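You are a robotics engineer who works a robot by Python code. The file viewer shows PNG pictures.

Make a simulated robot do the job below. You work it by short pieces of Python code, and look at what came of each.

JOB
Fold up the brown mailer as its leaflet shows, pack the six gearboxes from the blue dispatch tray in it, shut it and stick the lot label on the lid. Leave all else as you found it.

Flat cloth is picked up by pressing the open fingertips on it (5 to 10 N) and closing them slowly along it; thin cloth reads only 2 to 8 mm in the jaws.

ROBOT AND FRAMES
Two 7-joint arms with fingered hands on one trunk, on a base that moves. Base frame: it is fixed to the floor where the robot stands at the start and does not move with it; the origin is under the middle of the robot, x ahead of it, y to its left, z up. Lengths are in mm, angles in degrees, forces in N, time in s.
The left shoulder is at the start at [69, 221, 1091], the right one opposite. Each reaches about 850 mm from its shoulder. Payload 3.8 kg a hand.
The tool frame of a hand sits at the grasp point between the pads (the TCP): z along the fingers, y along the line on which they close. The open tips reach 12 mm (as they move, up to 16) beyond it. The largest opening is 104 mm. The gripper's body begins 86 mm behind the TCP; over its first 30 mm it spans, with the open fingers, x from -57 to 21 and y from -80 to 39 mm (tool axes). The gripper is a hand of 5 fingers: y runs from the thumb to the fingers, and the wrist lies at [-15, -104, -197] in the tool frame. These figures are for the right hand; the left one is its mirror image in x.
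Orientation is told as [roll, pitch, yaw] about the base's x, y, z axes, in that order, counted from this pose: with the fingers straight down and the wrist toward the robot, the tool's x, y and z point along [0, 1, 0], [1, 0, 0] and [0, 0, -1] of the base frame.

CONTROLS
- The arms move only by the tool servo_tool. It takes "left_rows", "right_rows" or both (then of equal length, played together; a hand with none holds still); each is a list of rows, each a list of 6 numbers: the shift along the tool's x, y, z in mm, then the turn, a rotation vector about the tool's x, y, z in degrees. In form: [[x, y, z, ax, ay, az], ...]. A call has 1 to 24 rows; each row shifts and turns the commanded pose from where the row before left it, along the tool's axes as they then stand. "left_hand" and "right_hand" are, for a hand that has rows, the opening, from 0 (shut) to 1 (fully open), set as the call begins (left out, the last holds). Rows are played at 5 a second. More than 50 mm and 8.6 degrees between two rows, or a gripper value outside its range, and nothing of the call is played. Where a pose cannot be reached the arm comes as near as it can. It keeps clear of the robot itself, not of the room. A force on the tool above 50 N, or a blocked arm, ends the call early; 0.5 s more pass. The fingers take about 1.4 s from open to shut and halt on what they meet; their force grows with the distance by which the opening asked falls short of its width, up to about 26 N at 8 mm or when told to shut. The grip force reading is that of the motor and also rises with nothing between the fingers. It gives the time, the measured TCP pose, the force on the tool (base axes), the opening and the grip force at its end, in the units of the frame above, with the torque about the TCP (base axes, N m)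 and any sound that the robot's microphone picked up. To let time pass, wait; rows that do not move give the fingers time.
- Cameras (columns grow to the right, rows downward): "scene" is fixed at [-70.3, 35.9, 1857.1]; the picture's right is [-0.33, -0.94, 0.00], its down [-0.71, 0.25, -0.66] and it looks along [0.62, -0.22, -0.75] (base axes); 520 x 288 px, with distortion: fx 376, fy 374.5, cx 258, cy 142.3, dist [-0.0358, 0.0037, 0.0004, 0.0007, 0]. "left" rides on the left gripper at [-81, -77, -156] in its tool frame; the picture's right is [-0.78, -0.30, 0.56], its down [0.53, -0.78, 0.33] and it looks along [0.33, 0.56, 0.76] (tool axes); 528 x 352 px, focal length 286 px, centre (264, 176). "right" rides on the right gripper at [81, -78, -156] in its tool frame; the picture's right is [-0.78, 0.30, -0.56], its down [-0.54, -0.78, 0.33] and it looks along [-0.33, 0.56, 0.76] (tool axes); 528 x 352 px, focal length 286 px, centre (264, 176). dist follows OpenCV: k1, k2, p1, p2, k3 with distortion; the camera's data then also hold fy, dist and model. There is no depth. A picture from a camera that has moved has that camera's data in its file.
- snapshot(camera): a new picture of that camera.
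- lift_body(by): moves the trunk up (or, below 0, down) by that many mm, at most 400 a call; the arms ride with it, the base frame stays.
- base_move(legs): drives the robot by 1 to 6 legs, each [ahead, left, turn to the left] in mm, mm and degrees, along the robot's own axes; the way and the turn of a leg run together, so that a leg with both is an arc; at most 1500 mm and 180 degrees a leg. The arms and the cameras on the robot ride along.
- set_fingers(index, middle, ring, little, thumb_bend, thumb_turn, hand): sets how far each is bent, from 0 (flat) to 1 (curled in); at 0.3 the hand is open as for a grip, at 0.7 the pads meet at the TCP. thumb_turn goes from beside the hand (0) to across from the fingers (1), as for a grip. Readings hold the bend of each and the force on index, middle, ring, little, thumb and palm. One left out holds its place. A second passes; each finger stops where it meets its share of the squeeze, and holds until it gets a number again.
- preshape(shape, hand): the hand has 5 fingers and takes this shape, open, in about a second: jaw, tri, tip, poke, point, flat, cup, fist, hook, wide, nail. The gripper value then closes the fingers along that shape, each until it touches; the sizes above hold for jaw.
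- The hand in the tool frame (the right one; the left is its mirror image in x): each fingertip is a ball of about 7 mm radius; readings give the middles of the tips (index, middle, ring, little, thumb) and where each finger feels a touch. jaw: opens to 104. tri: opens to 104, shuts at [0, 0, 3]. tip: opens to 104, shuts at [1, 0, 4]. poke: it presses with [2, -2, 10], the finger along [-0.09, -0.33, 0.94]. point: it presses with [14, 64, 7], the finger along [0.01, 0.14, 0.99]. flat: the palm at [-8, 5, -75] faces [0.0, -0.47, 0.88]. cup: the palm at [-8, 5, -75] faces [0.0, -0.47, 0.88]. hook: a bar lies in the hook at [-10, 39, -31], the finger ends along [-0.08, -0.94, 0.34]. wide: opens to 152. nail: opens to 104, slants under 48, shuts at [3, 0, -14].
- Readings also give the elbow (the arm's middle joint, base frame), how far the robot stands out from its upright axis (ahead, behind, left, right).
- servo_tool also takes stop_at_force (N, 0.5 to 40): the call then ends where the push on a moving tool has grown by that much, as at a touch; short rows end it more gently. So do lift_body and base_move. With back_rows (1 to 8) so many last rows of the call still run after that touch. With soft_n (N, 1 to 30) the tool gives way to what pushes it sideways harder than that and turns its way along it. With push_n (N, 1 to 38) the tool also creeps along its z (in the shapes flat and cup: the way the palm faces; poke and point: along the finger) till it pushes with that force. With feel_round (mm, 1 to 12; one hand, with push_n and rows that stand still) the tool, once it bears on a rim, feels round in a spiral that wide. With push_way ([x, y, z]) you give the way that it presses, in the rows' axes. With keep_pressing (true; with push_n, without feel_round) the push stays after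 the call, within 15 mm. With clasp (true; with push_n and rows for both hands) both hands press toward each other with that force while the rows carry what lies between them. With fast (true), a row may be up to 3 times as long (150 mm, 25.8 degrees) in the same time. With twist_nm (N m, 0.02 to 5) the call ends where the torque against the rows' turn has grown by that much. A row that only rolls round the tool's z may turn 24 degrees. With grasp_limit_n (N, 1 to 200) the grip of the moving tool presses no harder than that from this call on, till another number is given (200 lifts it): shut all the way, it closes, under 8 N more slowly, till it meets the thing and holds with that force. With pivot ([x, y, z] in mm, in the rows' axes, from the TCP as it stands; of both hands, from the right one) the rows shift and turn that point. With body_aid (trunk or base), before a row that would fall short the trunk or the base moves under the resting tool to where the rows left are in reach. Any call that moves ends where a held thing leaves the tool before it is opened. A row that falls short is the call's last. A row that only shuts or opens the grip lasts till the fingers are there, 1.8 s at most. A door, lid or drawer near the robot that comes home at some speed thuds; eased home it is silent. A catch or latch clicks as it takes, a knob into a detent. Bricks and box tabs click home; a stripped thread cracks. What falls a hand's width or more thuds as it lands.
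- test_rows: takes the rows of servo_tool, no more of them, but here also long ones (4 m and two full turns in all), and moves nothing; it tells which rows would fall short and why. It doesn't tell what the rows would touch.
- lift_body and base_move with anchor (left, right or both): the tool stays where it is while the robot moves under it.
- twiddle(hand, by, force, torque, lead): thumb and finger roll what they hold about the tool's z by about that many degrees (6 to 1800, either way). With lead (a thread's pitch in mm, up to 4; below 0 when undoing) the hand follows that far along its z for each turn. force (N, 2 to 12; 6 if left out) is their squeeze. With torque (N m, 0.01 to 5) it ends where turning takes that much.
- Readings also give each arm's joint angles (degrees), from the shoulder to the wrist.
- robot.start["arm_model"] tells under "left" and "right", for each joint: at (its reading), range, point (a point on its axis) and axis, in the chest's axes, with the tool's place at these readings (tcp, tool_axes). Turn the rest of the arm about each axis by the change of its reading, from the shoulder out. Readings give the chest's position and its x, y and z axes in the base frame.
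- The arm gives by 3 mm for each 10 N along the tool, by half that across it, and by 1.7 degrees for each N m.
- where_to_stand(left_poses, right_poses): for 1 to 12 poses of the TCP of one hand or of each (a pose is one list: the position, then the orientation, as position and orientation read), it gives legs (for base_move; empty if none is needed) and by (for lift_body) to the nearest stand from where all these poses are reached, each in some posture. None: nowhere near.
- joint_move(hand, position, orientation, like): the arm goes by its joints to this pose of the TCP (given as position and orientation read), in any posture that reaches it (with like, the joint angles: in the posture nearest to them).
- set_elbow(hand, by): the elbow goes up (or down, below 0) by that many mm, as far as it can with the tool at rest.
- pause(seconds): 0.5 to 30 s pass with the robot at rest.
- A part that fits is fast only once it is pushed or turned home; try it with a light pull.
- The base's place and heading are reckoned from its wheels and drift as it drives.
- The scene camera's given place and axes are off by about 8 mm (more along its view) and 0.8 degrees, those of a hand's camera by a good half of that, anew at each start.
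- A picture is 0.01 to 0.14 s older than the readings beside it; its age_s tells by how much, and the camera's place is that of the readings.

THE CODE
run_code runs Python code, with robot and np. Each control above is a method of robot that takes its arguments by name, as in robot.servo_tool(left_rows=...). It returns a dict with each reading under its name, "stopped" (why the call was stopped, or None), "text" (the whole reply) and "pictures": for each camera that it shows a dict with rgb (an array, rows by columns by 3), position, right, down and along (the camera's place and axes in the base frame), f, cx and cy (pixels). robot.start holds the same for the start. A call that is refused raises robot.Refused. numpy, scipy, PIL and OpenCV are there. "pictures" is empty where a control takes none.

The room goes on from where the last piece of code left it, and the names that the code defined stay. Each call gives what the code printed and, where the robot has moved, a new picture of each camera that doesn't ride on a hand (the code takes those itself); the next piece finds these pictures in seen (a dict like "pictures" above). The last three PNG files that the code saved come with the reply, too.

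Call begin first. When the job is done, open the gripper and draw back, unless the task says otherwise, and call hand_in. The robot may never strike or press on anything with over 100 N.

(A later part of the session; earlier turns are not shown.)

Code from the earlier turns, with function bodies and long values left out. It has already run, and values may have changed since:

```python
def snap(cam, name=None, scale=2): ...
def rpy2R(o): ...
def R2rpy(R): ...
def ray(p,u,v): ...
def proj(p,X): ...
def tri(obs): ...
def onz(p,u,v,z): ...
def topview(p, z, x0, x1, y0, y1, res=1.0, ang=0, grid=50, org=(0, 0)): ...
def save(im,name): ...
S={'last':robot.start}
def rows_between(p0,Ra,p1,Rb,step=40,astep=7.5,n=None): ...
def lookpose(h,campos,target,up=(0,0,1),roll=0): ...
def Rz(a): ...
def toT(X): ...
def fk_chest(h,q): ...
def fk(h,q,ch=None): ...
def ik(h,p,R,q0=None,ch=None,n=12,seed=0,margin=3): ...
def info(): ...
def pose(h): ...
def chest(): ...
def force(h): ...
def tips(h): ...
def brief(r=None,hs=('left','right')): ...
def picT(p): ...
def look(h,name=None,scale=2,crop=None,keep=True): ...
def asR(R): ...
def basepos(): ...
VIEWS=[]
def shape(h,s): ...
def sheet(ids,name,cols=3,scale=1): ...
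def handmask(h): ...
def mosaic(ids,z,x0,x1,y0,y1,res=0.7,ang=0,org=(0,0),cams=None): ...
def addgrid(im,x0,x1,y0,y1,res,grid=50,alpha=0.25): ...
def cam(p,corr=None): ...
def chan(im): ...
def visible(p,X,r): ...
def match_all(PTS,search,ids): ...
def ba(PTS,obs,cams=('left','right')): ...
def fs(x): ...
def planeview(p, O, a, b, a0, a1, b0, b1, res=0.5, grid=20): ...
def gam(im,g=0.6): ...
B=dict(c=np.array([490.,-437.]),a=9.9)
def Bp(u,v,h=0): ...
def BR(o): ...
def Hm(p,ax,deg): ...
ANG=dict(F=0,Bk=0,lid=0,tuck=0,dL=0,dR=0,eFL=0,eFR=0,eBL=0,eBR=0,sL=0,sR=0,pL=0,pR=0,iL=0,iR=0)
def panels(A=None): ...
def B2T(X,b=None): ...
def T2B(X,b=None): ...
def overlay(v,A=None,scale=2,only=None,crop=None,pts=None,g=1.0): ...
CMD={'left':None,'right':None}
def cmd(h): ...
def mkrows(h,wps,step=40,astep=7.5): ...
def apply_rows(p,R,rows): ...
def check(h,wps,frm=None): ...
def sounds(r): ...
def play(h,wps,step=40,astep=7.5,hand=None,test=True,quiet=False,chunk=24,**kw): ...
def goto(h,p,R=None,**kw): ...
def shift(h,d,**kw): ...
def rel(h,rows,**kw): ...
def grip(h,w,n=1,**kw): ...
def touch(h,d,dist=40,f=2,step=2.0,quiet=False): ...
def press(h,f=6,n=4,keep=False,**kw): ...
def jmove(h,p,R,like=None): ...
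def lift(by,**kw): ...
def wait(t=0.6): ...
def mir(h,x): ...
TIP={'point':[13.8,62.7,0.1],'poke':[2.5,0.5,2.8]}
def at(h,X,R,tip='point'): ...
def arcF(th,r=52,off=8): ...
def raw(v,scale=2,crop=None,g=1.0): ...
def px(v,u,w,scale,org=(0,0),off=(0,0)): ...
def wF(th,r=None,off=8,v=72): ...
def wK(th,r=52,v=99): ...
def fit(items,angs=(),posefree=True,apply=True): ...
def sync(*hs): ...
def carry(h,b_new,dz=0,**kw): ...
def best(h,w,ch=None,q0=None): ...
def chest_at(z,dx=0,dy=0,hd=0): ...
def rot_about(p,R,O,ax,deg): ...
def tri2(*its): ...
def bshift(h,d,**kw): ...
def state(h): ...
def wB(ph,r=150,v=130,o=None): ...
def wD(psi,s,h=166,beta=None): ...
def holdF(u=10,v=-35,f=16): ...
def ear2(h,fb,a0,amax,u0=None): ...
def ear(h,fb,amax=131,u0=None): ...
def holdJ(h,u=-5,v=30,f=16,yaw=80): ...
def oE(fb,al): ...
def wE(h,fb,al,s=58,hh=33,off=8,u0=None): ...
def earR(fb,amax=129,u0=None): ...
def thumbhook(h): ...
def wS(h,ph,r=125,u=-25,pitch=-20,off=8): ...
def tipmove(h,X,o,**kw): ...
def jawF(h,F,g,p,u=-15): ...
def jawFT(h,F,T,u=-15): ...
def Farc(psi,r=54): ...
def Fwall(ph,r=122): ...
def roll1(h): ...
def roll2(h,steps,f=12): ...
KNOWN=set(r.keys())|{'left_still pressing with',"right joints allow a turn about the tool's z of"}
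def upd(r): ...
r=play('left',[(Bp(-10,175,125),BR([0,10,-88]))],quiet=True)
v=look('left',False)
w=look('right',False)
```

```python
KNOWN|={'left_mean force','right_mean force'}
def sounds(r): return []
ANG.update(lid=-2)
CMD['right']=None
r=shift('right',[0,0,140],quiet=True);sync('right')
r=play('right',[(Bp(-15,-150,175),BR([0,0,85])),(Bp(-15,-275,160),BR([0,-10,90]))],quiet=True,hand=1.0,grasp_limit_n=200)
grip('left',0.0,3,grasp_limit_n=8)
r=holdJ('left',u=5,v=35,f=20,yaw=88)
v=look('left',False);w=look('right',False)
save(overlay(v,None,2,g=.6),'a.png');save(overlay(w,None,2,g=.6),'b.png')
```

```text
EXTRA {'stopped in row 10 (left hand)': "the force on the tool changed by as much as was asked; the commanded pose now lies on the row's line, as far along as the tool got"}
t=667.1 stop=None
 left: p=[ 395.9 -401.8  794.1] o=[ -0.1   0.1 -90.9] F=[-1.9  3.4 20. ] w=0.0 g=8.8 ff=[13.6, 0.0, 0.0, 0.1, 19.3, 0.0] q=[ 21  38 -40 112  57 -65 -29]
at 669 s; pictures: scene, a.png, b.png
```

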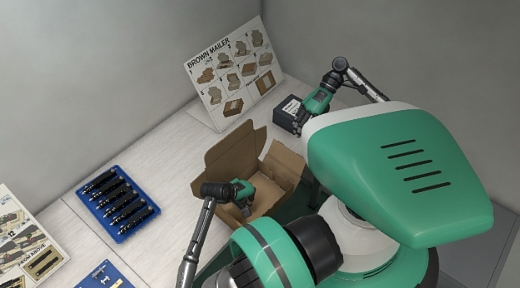

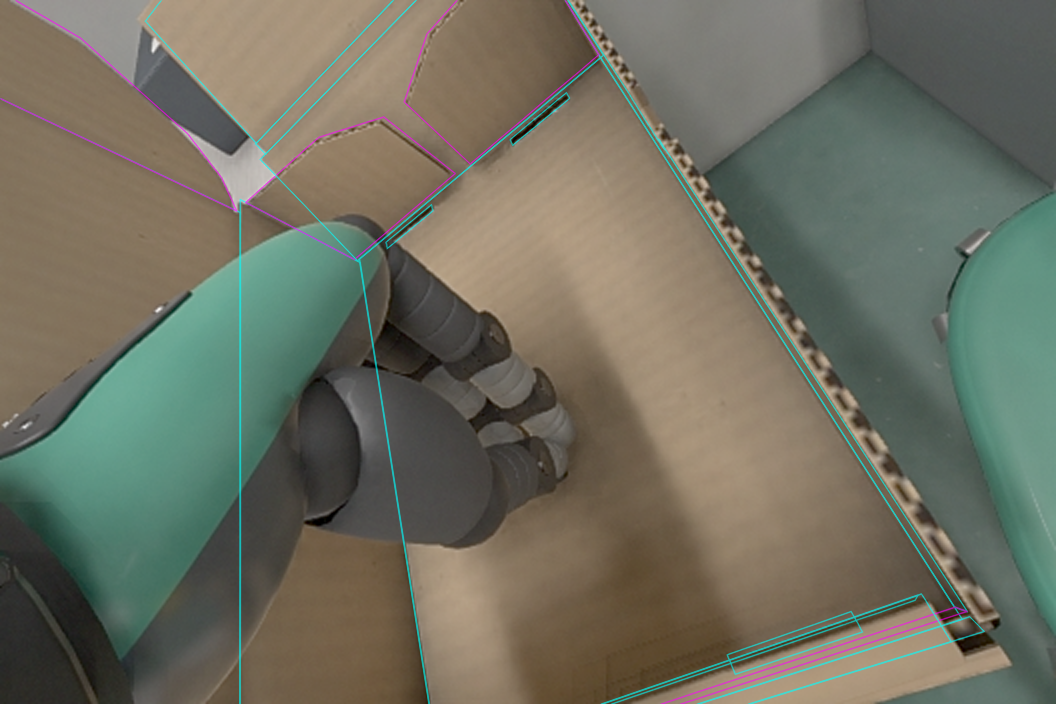

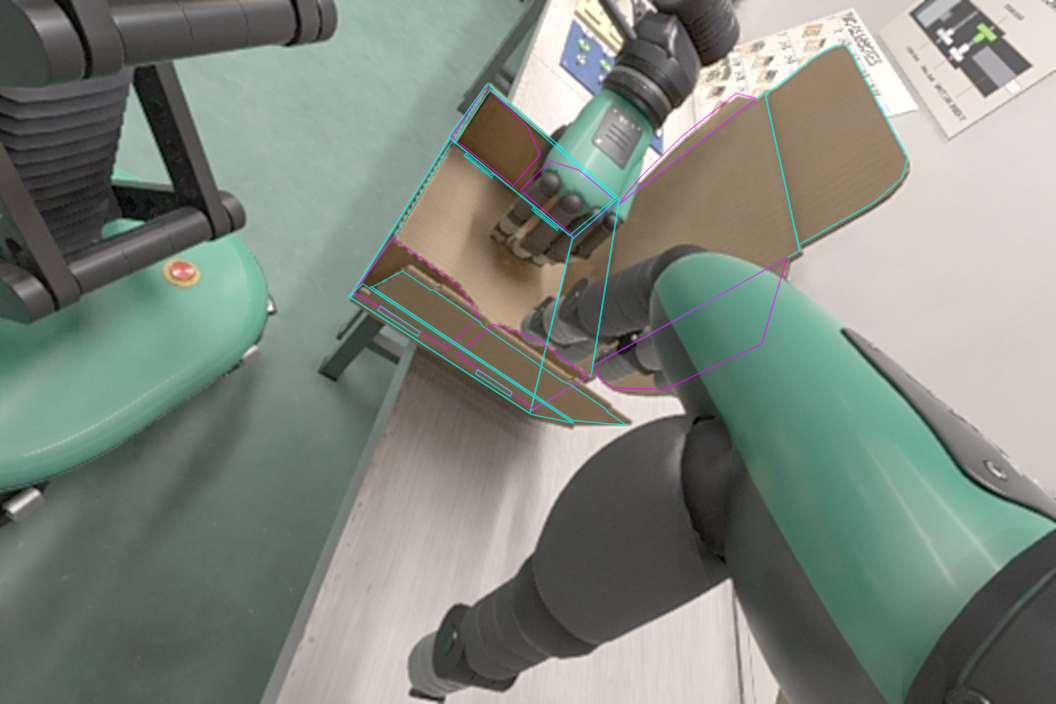

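```python
import inspect
print(B,ANG)
brief()
```

```text
{'c': array([ 390.7, -435.8]), 'a': -2.8318429324099554} {'F': 89, 'Bk': 88, 'lid': -2, 'tuck': 0, 'dL': -7, 'dR': 2, 'eFL': 90, 'eFR': 92, 'eBL': 90, 'eBR': 92, 'sL': 90, 'sR': 58, 'pL': 90, 'pR': 0, 'iL': 90, 'iR': 2}
t=667.1 stop=None
 left: p=[ 395.9 -401.8  794.1] o=[ -0.1   0.1 -90.9] F=[-1.9  3.4 20. ] w=0.0 g=8.8 ff=[13.6, 0.0, 0.0, 0.1, 19.3, 0.0] q=[ 21  38 -40 112  57 -65 -29]
 right: p=[ 359.4 -709.9  940. ] o=[-0.3 -9.6 87.2] F=[ 0.  -0.9 -0.6] w=97.0 g=0.0 ff=[0.0, 0.0, 0.0, 0.1, 0.0, 0.1] q=[  46   44  -26   82  100 -103  -81]
at 669 s; pictures: none, as the robot has not moved
```

```python
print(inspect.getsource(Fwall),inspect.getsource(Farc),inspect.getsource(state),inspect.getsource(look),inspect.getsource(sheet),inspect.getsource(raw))
r=roll1('right')
vl=look('left',False);vr=look('right',False);vs=look('scene',False)
save(sheet([raw(vl,1.5),raw(vr,1.5)]),'a.png');save(raw(vs,4,(100,70,340,268)),'b.png')
```

```text
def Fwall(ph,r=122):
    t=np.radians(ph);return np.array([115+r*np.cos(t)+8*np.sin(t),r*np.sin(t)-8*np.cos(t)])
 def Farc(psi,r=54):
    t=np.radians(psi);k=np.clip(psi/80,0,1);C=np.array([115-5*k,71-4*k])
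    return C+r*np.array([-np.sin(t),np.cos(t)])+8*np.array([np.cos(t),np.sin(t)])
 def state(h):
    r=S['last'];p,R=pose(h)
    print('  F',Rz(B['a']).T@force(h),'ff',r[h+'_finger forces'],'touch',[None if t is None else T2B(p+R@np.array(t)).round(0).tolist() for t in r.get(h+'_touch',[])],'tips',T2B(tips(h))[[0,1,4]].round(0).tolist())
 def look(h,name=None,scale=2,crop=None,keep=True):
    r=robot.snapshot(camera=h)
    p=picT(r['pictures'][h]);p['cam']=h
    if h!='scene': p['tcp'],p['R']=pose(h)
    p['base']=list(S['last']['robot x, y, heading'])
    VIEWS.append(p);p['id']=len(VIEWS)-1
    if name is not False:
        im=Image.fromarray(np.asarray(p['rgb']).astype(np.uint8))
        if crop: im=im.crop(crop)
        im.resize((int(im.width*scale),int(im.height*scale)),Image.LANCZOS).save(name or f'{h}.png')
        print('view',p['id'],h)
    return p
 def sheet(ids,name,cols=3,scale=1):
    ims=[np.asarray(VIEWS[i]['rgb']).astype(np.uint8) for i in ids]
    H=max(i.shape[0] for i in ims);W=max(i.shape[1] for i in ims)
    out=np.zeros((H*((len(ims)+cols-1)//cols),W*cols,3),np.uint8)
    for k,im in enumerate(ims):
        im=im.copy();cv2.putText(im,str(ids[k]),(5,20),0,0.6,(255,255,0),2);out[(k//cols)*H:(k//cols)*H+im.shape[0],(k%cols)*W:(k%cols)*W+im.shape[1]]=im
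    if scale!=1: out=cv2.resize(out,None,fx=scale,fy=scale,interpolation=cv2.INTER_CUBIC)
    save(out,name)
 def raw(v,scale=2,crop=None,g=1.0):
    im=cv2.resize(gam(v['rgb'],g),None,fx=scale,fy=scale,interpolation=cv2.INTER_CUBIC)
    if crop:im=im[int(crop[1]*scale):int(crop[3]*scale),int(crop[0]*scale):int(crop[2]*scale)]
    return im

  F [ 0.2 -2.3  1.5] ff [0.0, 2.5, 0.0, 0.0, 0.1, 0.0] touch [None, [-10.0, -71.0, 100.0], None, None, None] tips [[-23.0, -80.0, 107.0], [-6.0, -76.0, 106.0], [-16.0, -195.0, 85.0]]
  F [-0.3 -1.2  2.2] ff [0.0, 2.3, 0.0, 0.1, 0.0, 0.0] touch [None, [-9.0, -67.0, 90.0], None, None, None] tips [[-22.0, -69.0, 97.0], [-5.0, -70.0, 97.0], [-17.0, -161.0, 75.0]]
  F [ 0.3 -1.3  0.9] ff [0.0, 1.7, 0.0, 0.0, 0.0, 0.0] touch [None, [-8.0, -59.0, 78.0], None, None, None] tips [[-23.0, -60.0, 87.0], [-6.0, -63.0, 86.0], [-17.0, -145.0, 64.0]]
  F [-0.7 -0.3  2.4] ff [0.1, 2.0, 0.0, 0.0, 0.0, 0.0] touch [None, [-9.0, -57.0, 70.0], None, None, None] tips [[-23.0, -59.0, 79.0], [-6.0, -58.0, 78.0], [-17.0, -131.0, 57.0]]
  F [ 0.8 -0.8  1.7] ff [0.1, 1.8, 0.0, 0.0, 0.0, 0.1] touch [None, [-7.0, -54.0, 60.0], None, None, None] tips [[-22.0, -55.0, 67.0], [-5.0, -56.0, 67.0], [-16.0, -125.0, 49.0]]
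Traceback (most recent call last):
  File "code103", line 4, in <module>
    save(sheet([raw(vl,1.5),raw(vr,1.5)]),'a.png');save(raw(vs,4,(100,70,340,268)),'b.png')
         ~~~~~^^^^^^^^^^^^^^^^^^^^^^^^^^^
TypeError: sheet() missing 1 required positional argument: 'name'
at 684 s; pictures: scene
```

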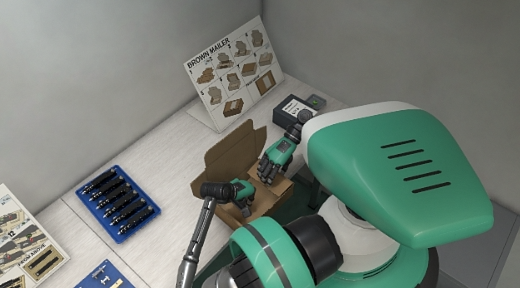

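```python
def hs(*ims):
    H=max(i.shape[0] for i in ims)
    return np.hstack([np.pad(i,((0,H-i.shape[0]),(0,0),(0,0))) for i in ims])
def both(name='a.png',sc=1.5,g=1.0):
    vl=look('left',False);vr=look('right',False);save(hs(raw(vl,sc,g=g),raw(vr,sc,g=g)),name);print('views',vl['id'],vr['id']);return vl,vr
save(hs(raw(vl,1.5),raw(vr,1.5)),'a.png');save(raw(vs,4,(100,70,340,268)),'b.png')
```

```text
at 684 s; pictures: a.png, b.png
```

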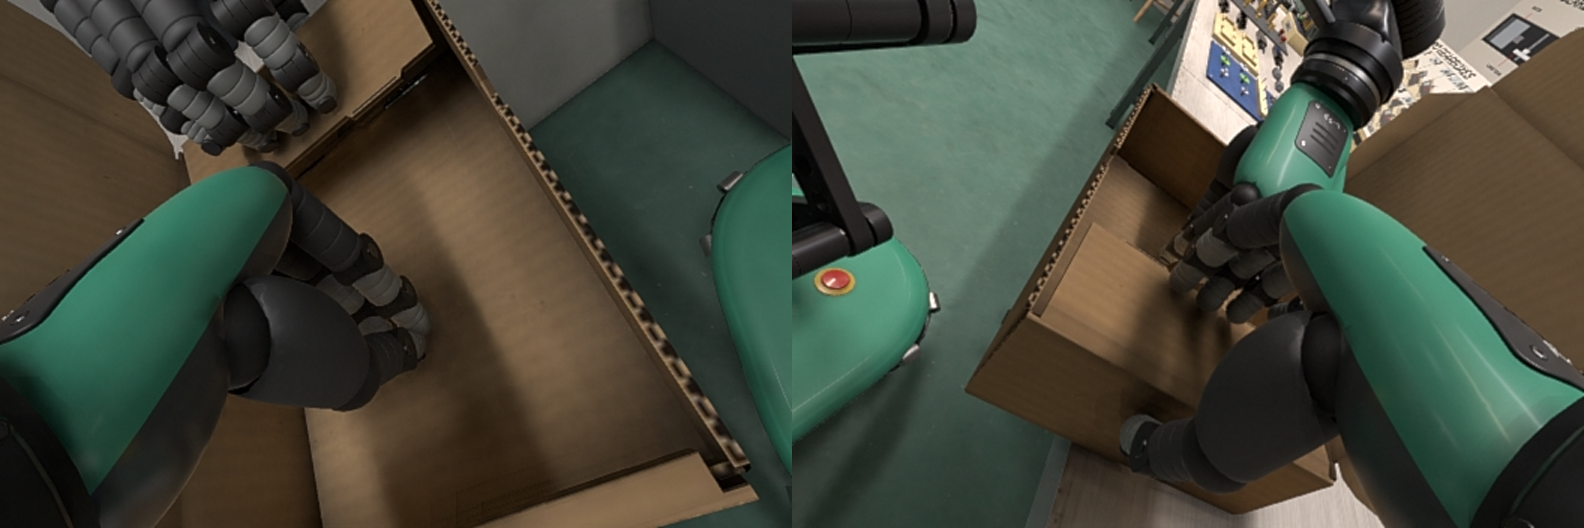

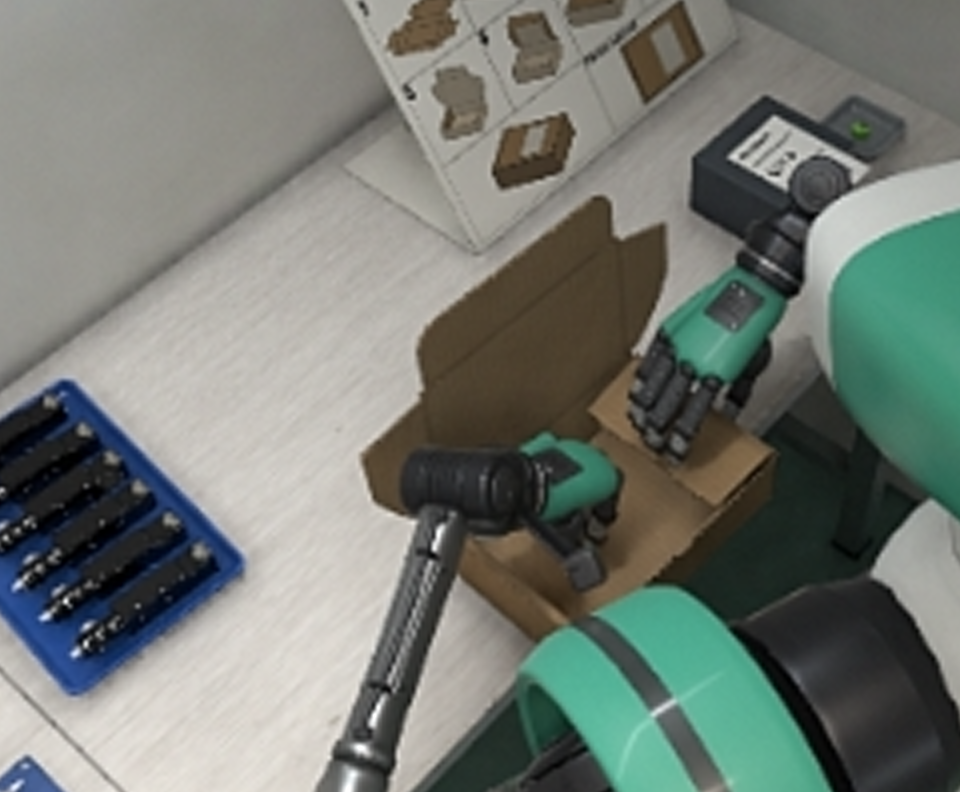

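```python
r=roll2('right',[(108,51,(123.5,47)),(120,50,(123,44)),(132,48,(122.5,40)),(144,46,(122,37))])
vl,vr=both()
```

```text
108 0.5  F [ 0.3 -3.2  2.1] ff [1.6, 0.0, 0.0, 0.0, 3.5, 0.0] touch [[-24.0, -67.0, 49.0], None, None, None, [-17.0, -116.0, 47.0]] tips [[-23.0, -68.0, 56.0], [-6.0, -66.0, 57.0], [-17.0, -123.0, 47.0]]
120 0.45  F [ 0.6 -2.2  1.7] ff [0.6, 1.3, 0.1, 0.0, 3.2, 0.0] touch [[-23.0, -68.0, 42.0], [-7.0, -63.0, 40.0], None, None, [-16.0, -116.0, 45.0]] tips [[-22.0, -64.0, 49.0], [-6.0, -63.0, 49.0], [-16.0, -123.0, 44.0]]
132 0.38  F [ 0.3 -1.5  4.3] ff [1.2, 1.4, 0.4, 0.0, 5.7, 0.0] touch [[-22.0, -76.0, 36.0], [-5.0, -71.0, 33.0], None, None, [-16.0, -117.0, 42.0]] tips [[-23.0, -71.0, 41.0], [-5.0, -70.0, 41.0], [-16.0, -123.0, 41.0]]
144 0.3  F [ 0.6 -5.9  5.8] ff [2.3, 1.0, 0.1, 0.0, 10.7, 0.0] touch [[-22.0, -86.0, 33.0], [-5.0, -84.0, 30.0], None, None, [-17.0, -117.0, 38.0]] tips [[-22.0, -82.0, 35.0], [-6.0, -81.0, 36.0], [-17.0, -121.0, 40.0]]
views 155 156
at 689 s; pictures: scene, a.png
```

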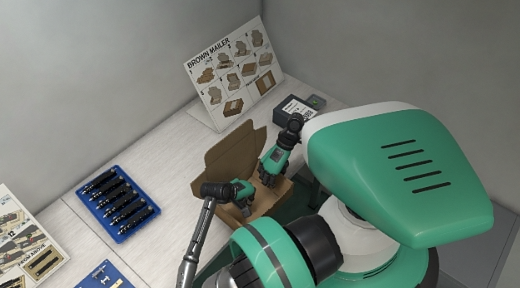

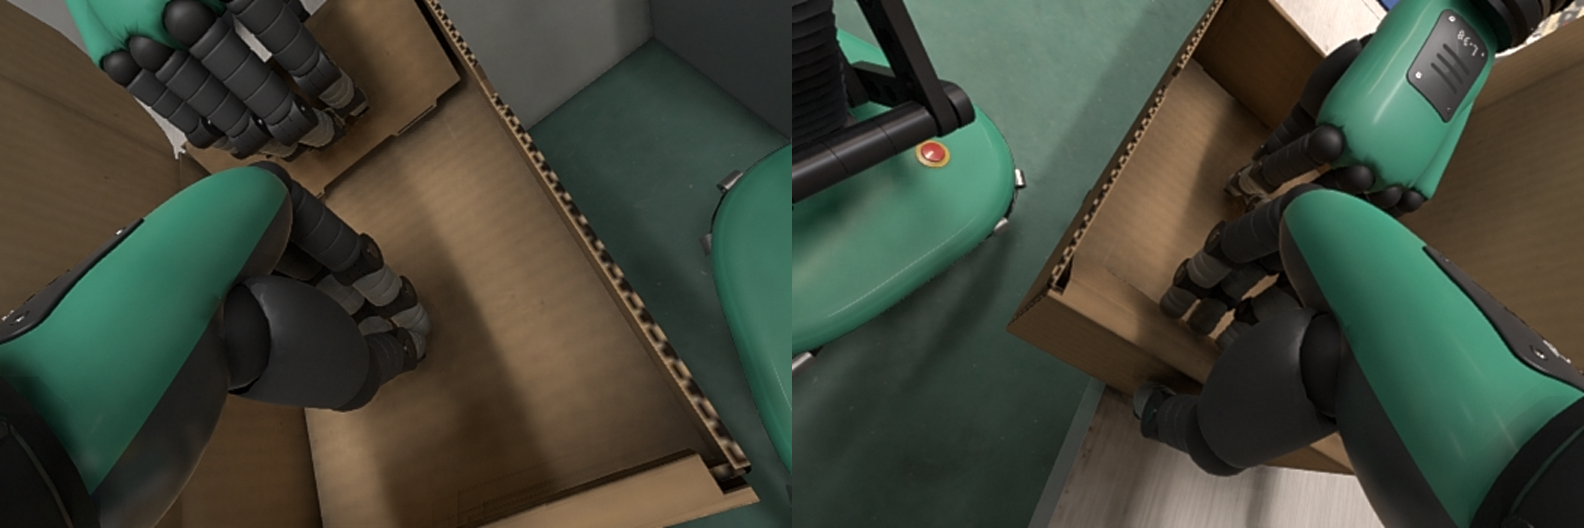

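```python
r=roll2('right',[(155,42,(123,34)),(166,39,(123,32)),(177,37,(123,31))])
print(r['text'][-400:] if r['stopped'] else '')
vl,vr=both()
```

```text
155 0.23  F [-0.7 -4.5  3. ] ff [5.4, 3.0, 1.2, 0.0, 14.8, 0.1] touch [[-23.0, -94.0, 31.0], [-4.0, -94.0, 30.0], [11.0, -94.0, 34.0], None, [-16.0, -116.0, 36.0]] tips [[-22.0, -89.0, 33.0], [-5.0, -89.0, 33.0], [-17.0, -120.0, 37.0]]
166 0.16  F [-1.  -0.5  6.6] ff [10.0, 6.3, 1.5, 0.0, 18.5, 0.0] touch [[-23.0, -98.0, 31.0], [-4.0, -96.0, 29.0], [11.0, -97.0, 35.0], None, [-17.0, -118.0, 35.0]] tips [[-23.0, -92.0, 32.0], [-6.0, -91.0, 32.0], [-17.0, -123.0, 36.0]]
177 0.09  F [-0.8  3.7  9. ] ff [14.1, 9.5, 2.3, 0.0, 21.6, 0.0] touch [[-23.0, -95.0, 31.0], [-4.0, -95.0, 27.0], [10.0, -97.0, 36.0], None, [-17.0, -116.0, 35.0]] tips [[-23.0, -92.0, 33.0], [-6.0, -91.0, 32.0], [-17.0, -122.0, 36.0]]

views 157 158
at 691 s; pictures: scene, a.png
```

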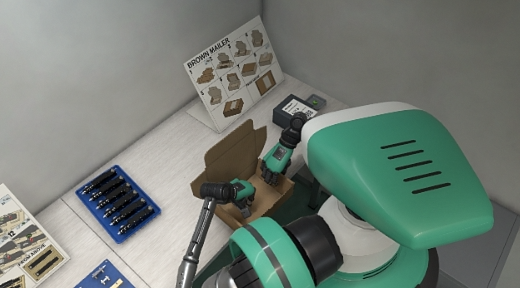

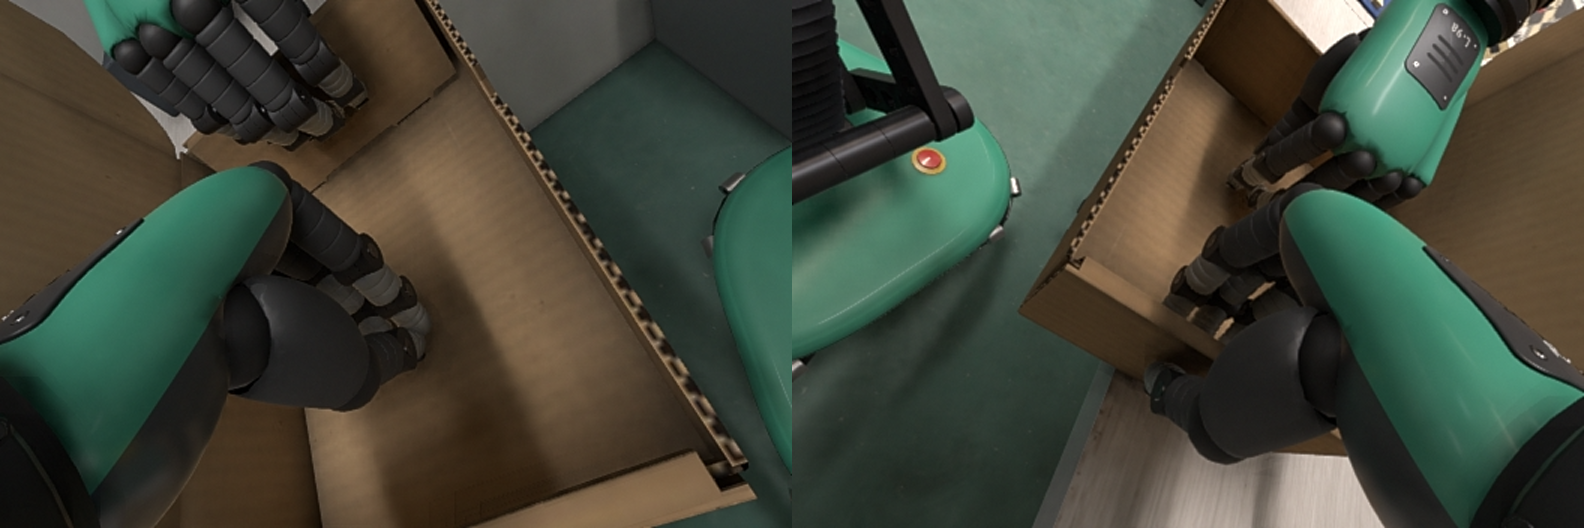

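```python
r=grip('right',0,3);state('right')
for k in range(4):
    r=bshift('right',[0,-0.7,2.2],quiet=True,test=False);r=rel('right',[[0]*6]*1) if False else r
    print(k,r['right_opening'] if 'right_opening' in r else '',end='');state('right')
    if S['last'].get('right_opening',99)<11:break
brief();vl,vr=both()
```

```text
F [0.6 4.  9.6] ff [14.8, 8.6, 2.6, 0.1, 21.3, 0.0] touch [[-23.0, -97.0, 31.0], [-3.0, -96.0, 30.0], [11.0, -97.0, 35.0], None, [-17.0, -118.0, 35.0]] tips [[-24.0, -93.0, 33.0], [-6.0, -91.0, 33.0], [-17.0, -122.0, 36.0]]
0   F [0.7 6.1 3.2] ff [14.8, 8.6, 3.0, 0.0, 20.1, 0.0] touch [[-24.0, -97.0, 32.0], [-4.0, -97.0, 30.0], [10.0, -97.0, 37.0], None, [-17.0, -118.0, 36.0]] tips [[-23.0, -93.0, 33.0], [-5.0, -92.0, 33.0], [-17.0, -123.0, 36.0]]
1   F [2.7 6.  0. ] ff [12.0, 8.4, 2.8, 0.0, 18.5, 0.1] touch [[-23.0, -98.0, 34.0], [-5.0, -99.0, 33.0], [12.0, -100.0, 37.0], None, [-16.0, -118.0, 37.0]] tips [[-23.0, -95.0, 36.0], [-6.0, -95.0, 35.0], [-15.0, -122.0, 37.0]]
2   F [ 0.9  3.9 -0.1] ff [11.3, 7.4, 2.0, 0.0, 17.2, 0.1] touch [[-22.0, -99.0, 33.0], [-6.0, -101.0, 33.0], [12.0, -101.0, 36.0], None, [-16.0, -116.0, 37.0]] tips [[-22.0, -97.0, 34.0], [-6.0, -96.0, 34.0], [-16.0, -121.0, 37.0]]
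3   F [ 0.7  1.9 -0.8] ff [11.0, 6.2, 0.8, 0.1, 15.4, 0.0] touch [[-21.0, -109.0, 36.0], [-5.0, -108.0, 35.0], [11.0, -109.0, 39.0], None, [-16.0, -117.0, 36.0]] tips [[-21.0, -103.0, 35.0], [-6.0, -104.0, 35.0], [-17.0, -123.0, 37.0]]
t=694.4 stop=None
 left: p=[ 395.9 -402.2  795.2] o=[ -0.1  -0.1 -90.8] F=[-1.6  0.9 20.8] w=0.0 g=7.9 ff=[15.6, 0.1, 0.1, 0.1, 18.9, 0.0] q=[ 21  38 -39 112  57 -65 -29]
 right: p=[ 368.4 -549.5  818.4] o=[ 0.   2.  87.4] F=[ 0.8  1.9 -0.8] w=14.0 g=25.9 ff=[11.0, 6.2, 0.8, 0.1, 15.4, 0.0] q=[ 38  33 -43  96  77 -85 -67]
views 159 160
at 694 s; pictures: scene, a.png
```

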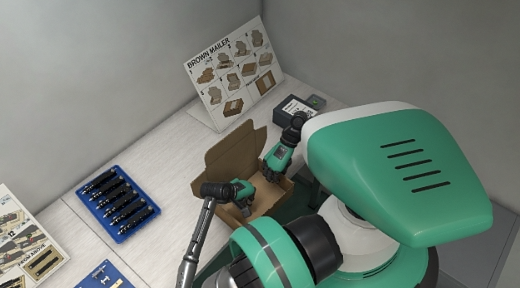

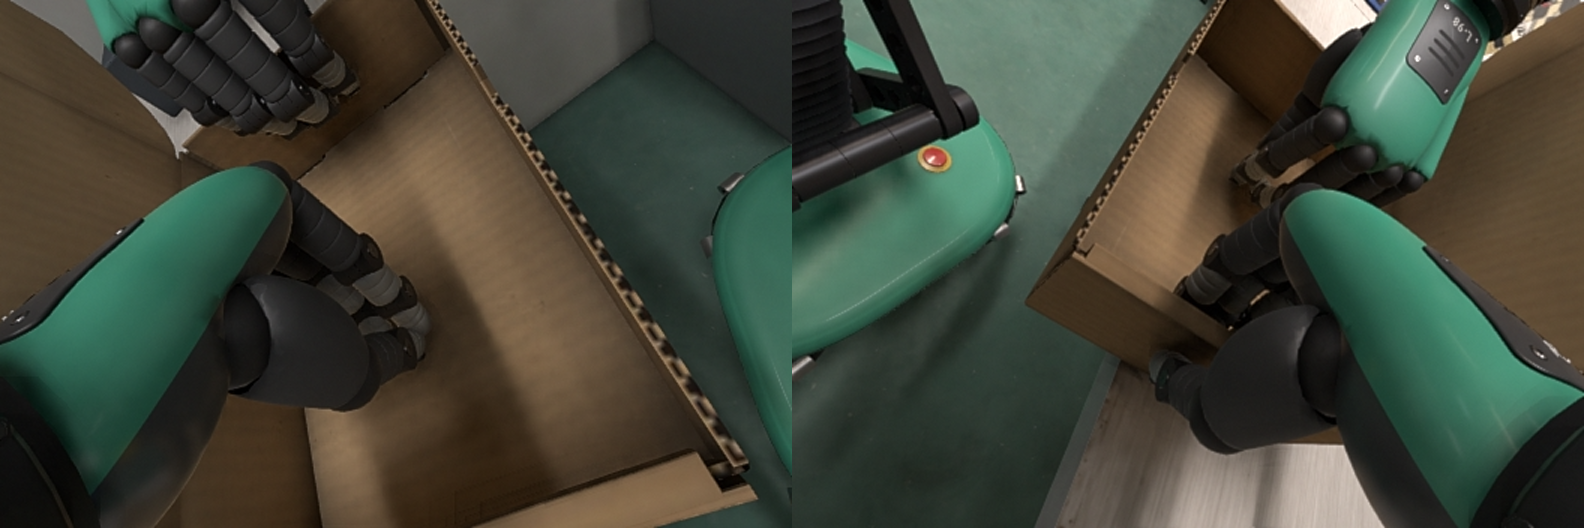

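```python
print([k for k in S['last'].keys() if 'right' in k])
wait(1.0);state('right');brief()
if True:
    r=bshift('right',[0,0,1.0],quiet=True,test=False);wait(0.5);state('right');brief()
vl,vr=both()
```

```text
['right_position', 'right_orientation', 'right_force', 'right_torque', 'right_width', 'right_gripper_force', 'right_shape', 'right_bend', 'right_finger forces', 'right_fingertips', 'right_touch', 'right_joint angles', 'right_elbow', "right joints allow a turn about the tool's z of"]
  F [ 0.8  2.2 -2.6] ff [11.2, 7.7, 1.0, 2.5, 18.9, 0.0] touch [[-22.0, -108.0, 37.0], [-5.0, -108.0, 37.0], [12.0, -108.0, 40.0], [26.0, -108.0, 52.0], [-17.0, -118.0, 39.0]] tips [[-23.0, -103.0, 36.0], [-5.0, -103.0, 37.0], [-17.0, -123.0, 38.0]]
t=695.5 stop=None
 left: p=[ 396.  -402.1  795.3] o=[ -0.1  -0.2 -90.8] F=[-2.1  0.8 20.6] w=0.0 g=7.8 ff=[17.2, 0.0, 0.1, 0.0, 17.6, 0.0] q=[ 21  38 -39 112  57 -65 -29]
 right: p=[ 369.5 -548.3  821. ] o=[-0.3  1.9 87.4] F=[ 0.9  2.2 -2.6] w=8.5 g=25.9 ff=[11.2, 7.7, 1.0, 2.5, 18.9, 0.0] q=[ 38  32 -43  96  77 -85 -67]
  F [ 0.4  2.5 -3.2] ff [11.5, 7.6, 1.2, 2.4, 19.7, 0.0] touch [[-24.0, -109.0, 37.0], [-5.0, -108.0, 37.0], [11.0, -109.0, 41.0], [27.0, -108.0, 52.0], [-16.0, -118.0, 38.0]] tips [[-23.0, -103.0, 36.0], [-5.0, -103.0, 37.0], [-17.0, -123.0, 38.0]]
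t=696.3 stop=None
 left: p=[ 394.3 -403.   794.4] o=[ -0.1  -0.2 -90.8] F=[-1.3  1.3 19.9] w=0.0 g=8.2 ff=[17.4, 0.1, 0.0, 0.0, 17.8, 0.0] q=[ 21  38 -39 112  57 -65 -29]
 right: p=[ 369.3 -548.4  820.6] o=[-0.2  2.  87.5] F=[ 0.5  2.5 -3.2] w=8.0 g=26.2 ff=[11.5, 7.6, 1.2, 2.4, 19.7, 0.0] q=[ 38  32 -43  96  77 -85 -67]
views 161 162
at 696 s; pictures: scene, a.png
```

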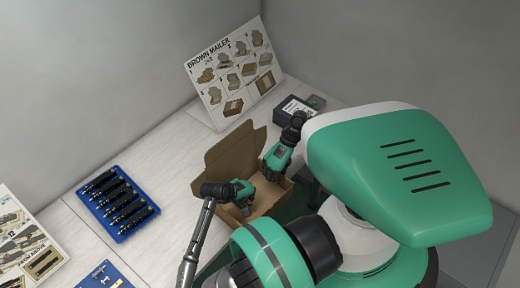

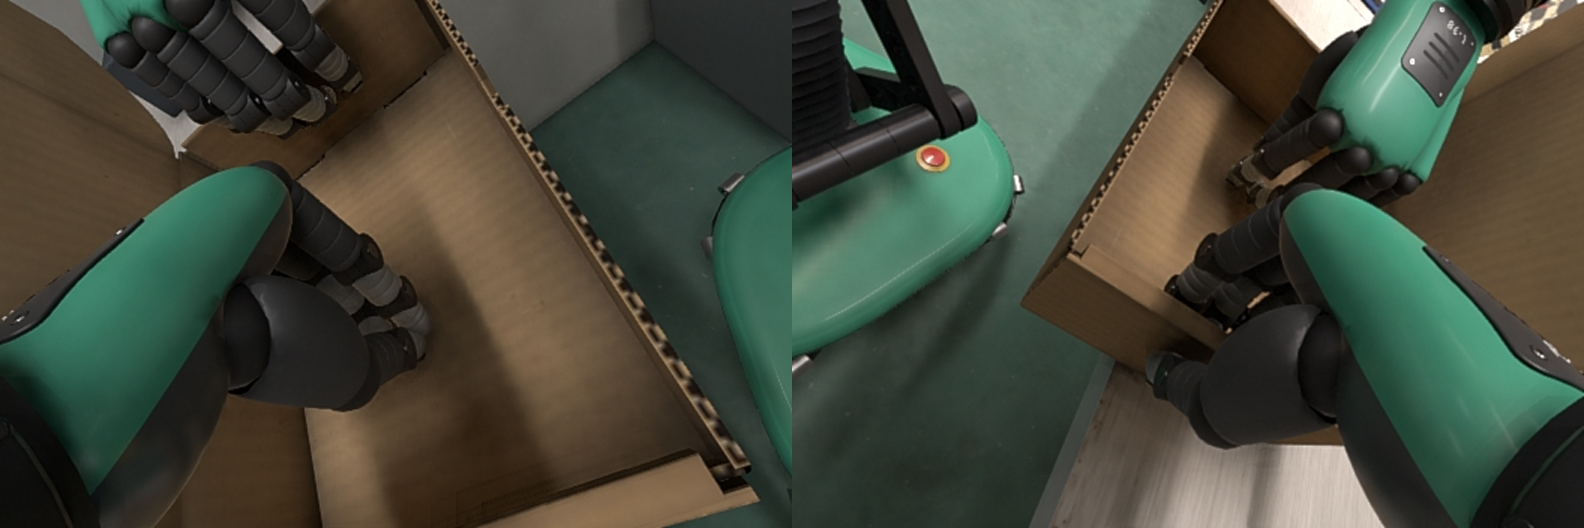

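```python
for k in range(3):
    r=bshift('right',[0,0.4,-1.8],quiet=True,test=False);state('right');print(r['right_width'])
    if force('right')[2]>7:break
r=bshift('right',[0,0,2.5],quiet=True,test=False);state('right')
for g in (0.1,0.2,0.35):
    r=grip('right',g,3);print(g,r['right_width'],end='');state('right');print([l for l in r['text'].split('\n') if 'hear' in l or 'click' in l])
vl,vr=both()
```

```text
F [ 1.3  2.4 -1.8] ff [11.2, 7.5, 1.7, 1.9, 20.0, 0.0] touch [[-23.0, -108.0, 36.0], [-4.0, -108.0, 36.0], [12.0, -107.0, 41.0], [27.0, -107.0, 52.0], [-16.0, -117.0, 38.0]] tips [[-23.0, -103.0, 36.0], [-5.0, -103.0, 37.0], [-17.0, -122.0, 38.0]]
8.0
  F [-1.4  3.   0. ] ff [11.3, 7.6, 1.8, 2.1, 20.2, 0.0] touch [[-24.0, -108.0, 36.0], [-4.0, -108.0, 36.0], [11.0, -108.0, 41.0], [26.0, -108.0, 52.0], [-16.0, -118.0, 37.0]] tips [[-22.0, -103.0, 36.0], [-5.0, -103.0, 36.0], [-16.0, -122.0, 38.0]]
7.9
  F [ 1.7  1.1 -0.1] ff [11.4, 7.5, 2.5, 2.0, 22.3, 0.0] touch [[-23.0, -109.0, 34.0], [-6.0, -109.0, 33.0], [9.0, -109.0, 38.0], [25.0, -108.0, 50.0], [-18.0, -118.0, 35.0]] tips [[-24.0, -105.0, 34.0], [-7.0, -104.0, 34.0], [-18.0, -123.0, 35.0]]
7.6
  F [2.1 2.3 0.4] ff [11.5, 7.6, 2.5, 1.9, 21.6, 0.0] touch [[-24.0, -109.0, 34.0], [-7.0, -109.0, 35.0], [10.0, -109.0, 39.0], [25.0, -109.0, 49.0], [-18.0, -118.0, 35.0]] tips [[-24.0, -105.0, 34.0], [-7.0, -104.0, 34.0], [-18.0, -123.0, 36.0]]
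0.1 10.9  F [ 0.2  2.  -1. ] ff [0.8, 0.5, 0.3, 0.3, 0.7, 0.0] touch [[-22.0, -107.0, 35.0], [-4.0, -109.0, 36.0], [13.0, -108.0, 41.0], [27.0, -107.0, 50.0], [-15.0, -117.0, 38.0]] tips [[-22.0, -102.0, 36.0], [-4.0, -101.0, 36.0], [-15.0, -124.0, 37.0]]
[]
0.2 22.2  F [ 0.8 -0.4  0. ] ff [0.1, 0.0, 0.0, 0.1, 0.1, 0.0] touch [] tips [[-21.0, -97.0, 35.0], [-4.0, -96.0, 36.0], [-15.0, -133.0, 38.0]]
[]
0.35 33.6  F [ 0.4 -0.2  0.3] ff [0.0, 0.0, 0.0, 0.0, 0.0, 0.0] touch [] tips [[-21.0, -89.0, 35.0], [-4.0, -88.0, 35.0], [-15.0, -139.0, 38.0]]
[]
views 163 164
at 701 s; pictures: scene, a.png
```

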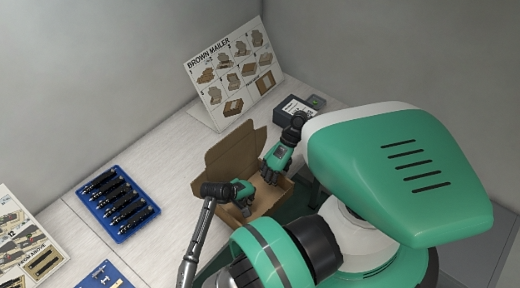

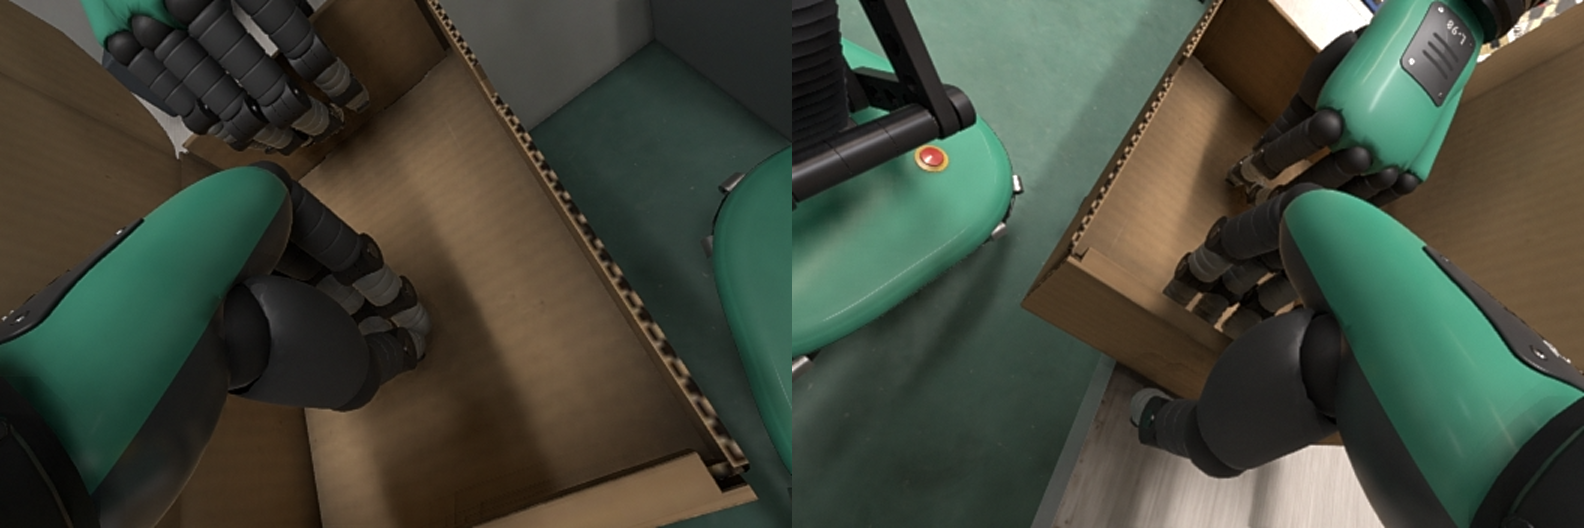

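```python
print(r['text'])
r=bshift('right',[0,0,75],quiet=True);print([k for k in r.keys()])
vl,vr=both()
save(raw(vl,5,(180,0,340,150),g=0.7),'b.png')
```

```text
time_s: 701.3
left_position: [547.3, -135.7, 794.1]
left_orientation: [-0.1, -0.1, -59.1]
left_force: [-2.1, -0.4, 20.1]
left_mean force: [-1.89, 0.49, 19.84]
left_still pressing with: 20
left_torque: [-0.02, 0.13, 0.0]
left_width: 0.0
left_gripper_force: 8.0
left_shape: jaw
left_bend: [0.71, 0.71, 0.71, 0.71, 0.7, 1.0]
left_finger forces: [15.8, 0.1, 0.0, 0.1, 18.3, 0.0]
left_fingertips: [[-5.8, 2.5, 4.4], [10.8, 2.2, 3.0], [26.5, 4.2, 0.2], [42.1, 6.0, -12.0], [1.0, -5.1, 1.9]]
left_touch: [[-7.1, 2.4, 8.9], -, -, -, [-2.1, -4.8, 8.1]]
left_joint angles: [21.2, 38.1, -39.5, 112.4, 56.7, -64.8, -28.7]
left_elbow: [224.4, 127.8, 970.4]
right_position: [603.1, -272.0, 820.4]
right_orientation: [-0.5, 1.9, 119.0]
right_force: [0.4, 0.0, 0.3]
right_mean force: [-0.14, 0.16, -0.12]
right_torque: [-0.01, 0.02, 0.02]
right_width: 33.6
right_gripper_force: 0.2
right_shape: jaw
right_bend: [0.56, 0.56, 0.56, 0.56, 0.57, 1.0]
right_finger forces: [0.0, 0.0, 0.0, 0.0, 0.0, 0.0]
right_fingertips: [[6.0, 25.0, 3.6], [-10.7, 25.1, 4.1], [-28.4, 27.0, -0.6], [-43.5, 27.6, -11.4], [-0.1, -25.8, 2.8]]
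right_joint angles: [37.6, 32.6, -42.8, 96.0, 77.2, -85.1, -67.0]
right_elbow: [440.8, -591.9, 986.8]
right joints allow a turn about the tool's z of: [180.0, -130.0]
trunk travel left (down, up): [-271.0, 186.0]
robot x, y, heading: [180.4, -274.0, 11.8]
stands out: [514.0, 367.0, 464.0, 441.0]
chest position: [176.2, -276.4, 1200.0]
chest axes: [[0.9757, 0.1994, -0.0907], [-0.2003, 0.9797, 0.0001], [0.0888, 0.018, 0.9959]]
['stopped', 'text', 'time_s', 'left_position', 'left_orientation', 'left_force', 'left_still pressing with', 'left_torque', 'left_width', 'left_gripper_force', 'left_shape', 'left_bend', 'left_finger forces', 'left_fingertips', 'left_touch', 'left_joint angles', 'left_elbow', 'right_position', 'right_orientation', 'right_force', 'right_torque', 'right_width', 'right_gripper_force', 'right_shape', 'right_bend', 'right_finger forces', 'right_fingertips', 'right_joint angles', 'right_elbow', "right joints allow a turn about the tool's z of", 'trunk travel left (down, up)', 'robot x, y, heading', 'stands out', 'chest position', 'chest axes', 'pictures']
views 165 166
at 702 s; pictures: scene, a.png, b.png
```

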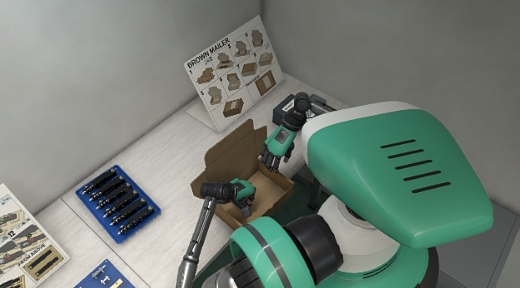

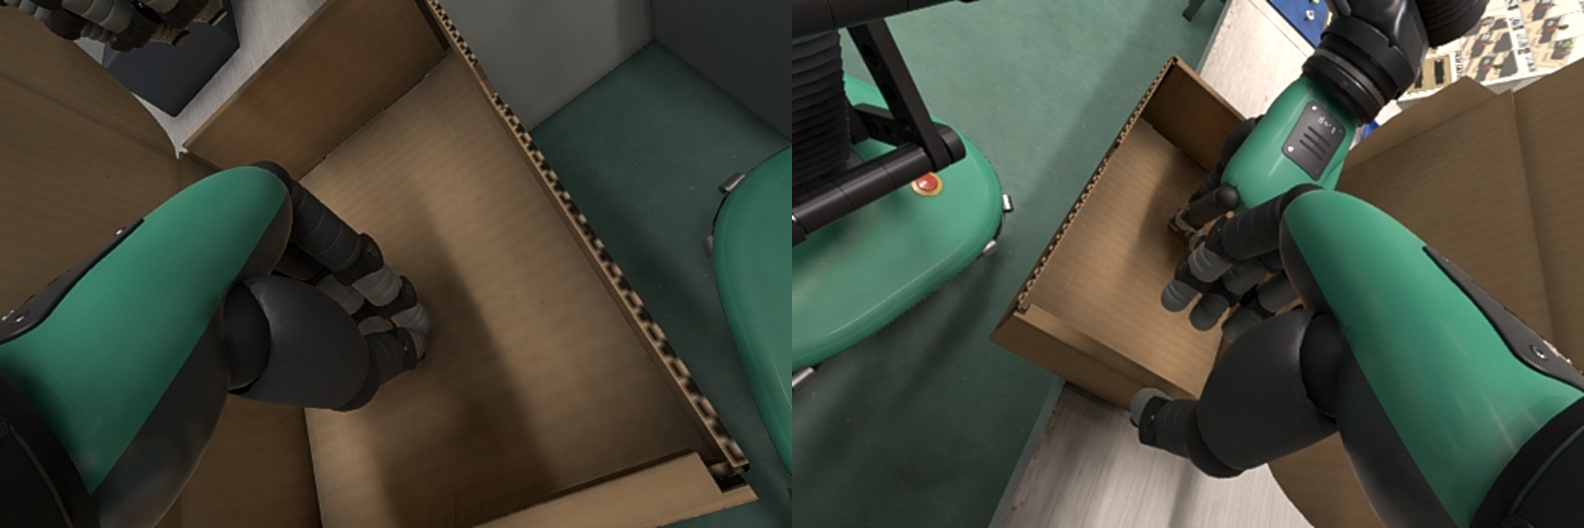

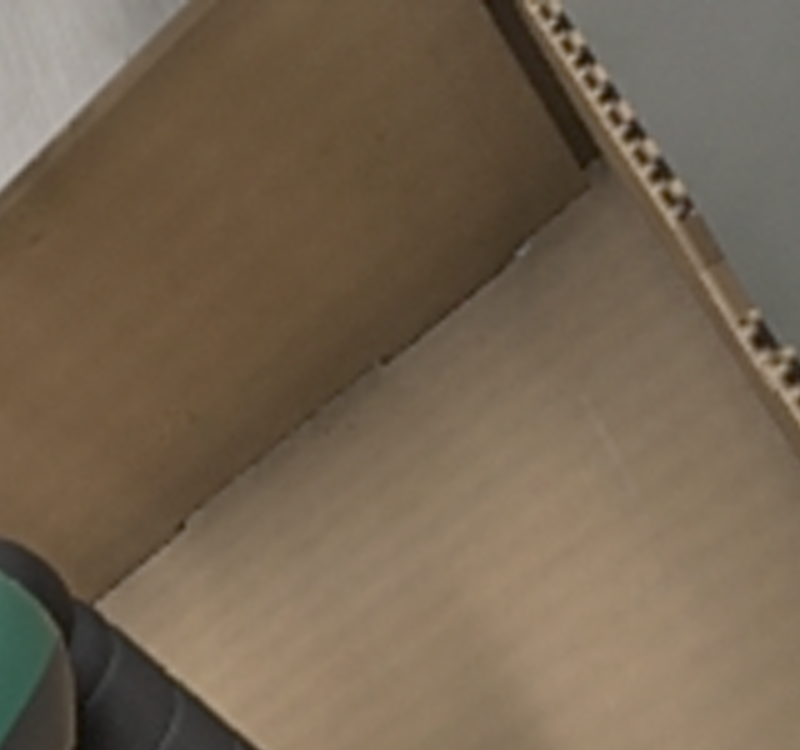

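```python
_look0=look
def look(h,name=None,scale=2,crop=None,keep=True):
    r=robot.snapshot(camera=h)
    for l in r['text'].split('\n'):
        if 'heard' in l or 'click' in l or 'thud' in l:print('SNAP',l)
    p=picT(r['pictures'][h]);p['cam']=h
    if h!='scene': p['tcp'],p['R']=pose(h)
    p['base']=list(S['last']['robot x, y, heading'])
    VIEWS.append(p);p['id']=len(VIEWS)-1
    return p
print(TIP)
grip('right',0,6)
h='right'
for u in (-41,20):
    o=BR([0,0,90])
    play(h,[(Bp(u,-112,100),o),(Bp(u,-112,86),o)],quiet=True)
    r=touch(h,[0,0,-1],16,f=3,step=2,quiet=True);state(h)
    r=press(h,10,n=5,keep=False);state(h);print(T2B(pose(h)[0]))
    sync(h);bshift(h,[0,0,25],quiet=True)
vl,vr=both()
save(raw(vl,5,(180,0,340,150),g=0.7),'b.png')
```

```text
{'point': [13.8, 62.7, 0.1], 'poke': [2.5, 0.5, 2.8], 'thumb': [1.4, -32, -14], 'knuckle': [1.4, -55, -18], 'flat': [12.3, 96.2, -23.9], 'mid': [-11.4, 66.7, 5.3]}
EXTRA {'heard': 'click, click', 'stopped in row 6 (right hand)': "the force on the tool changed by as much as was asked; the commanded pose now lies on the row's line, as far along as the tool got"}
TXT heard: click, click
  F [-0.3 -0.2  0.5] ff [0.1, 0.1, 0.0, 0.0, 0.0, 0.0] touch [] tips [[-43.0, -105.0, 71.0], [-31.0, -111.0, 74.0], [-42.0, -113.0, 76.0]]
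t=708.7 stop=None
 right: p=[ 343.3 -545.2  857.7] o=[-0.3  0.3 87.2] F=[ 0.3 -0.8 10.2] w=0.0 g=10.6 ff=[0.0, 0.0, 0.0, 0.1, 0.0, 0.0] q=[ 36  37 -39 105  81 -87 -62]
  F [ 0.4 -0.8 10.2] ff [0.0, 0.0, 0.0, 0.1, 0.0, 0.0] touch [] tips [[-49.0, -105.0, 72.0], [-31.0, -112.0, 74.0], [-42.0, -112.0, 76.0]]
[ -41.9 -111.7   77. ]
EXTRA {'stopped in row 4 (right hand)': "the force on the tool changed by as much as was asked; the commanded pose now lies on the row's line, as far along as the tool got"}
  F [-0.3  0.3 -0.6] ff [0.0, 0.0, 0.0, 0.0, 0.0, 0.0] touch [] tips [[14.0, -108.0, 75.0], [29.0, -112.0, 76.0], [19.0, -112.0, 78.0]]
t=715.3 stop=None
 right: p=[ 405.6 -548.   858.3] o=[-0.1 -0.1 87.1] F=[-0.9  0.9  9.8] w=0.0 g=6.3 ff=[0.0, 0.1, 0.1, 0.1, 0.1, 0.1] q=[ 45  28 -42  89  80 -89 -67]
  F [-0.9  0.8  9.8] ff [0.0, 0.1, 0.1, 0.1, 0.1, 0.1] touch [] tips [[14.0, -107.0, 73.0], [31.0, -111.0, 75.0], [22.0, -112.0, 76.0]]
[  20.4 -111.3   77.6]
views 167 168
at 718 s; pictures: scene, a.png, b.png
```

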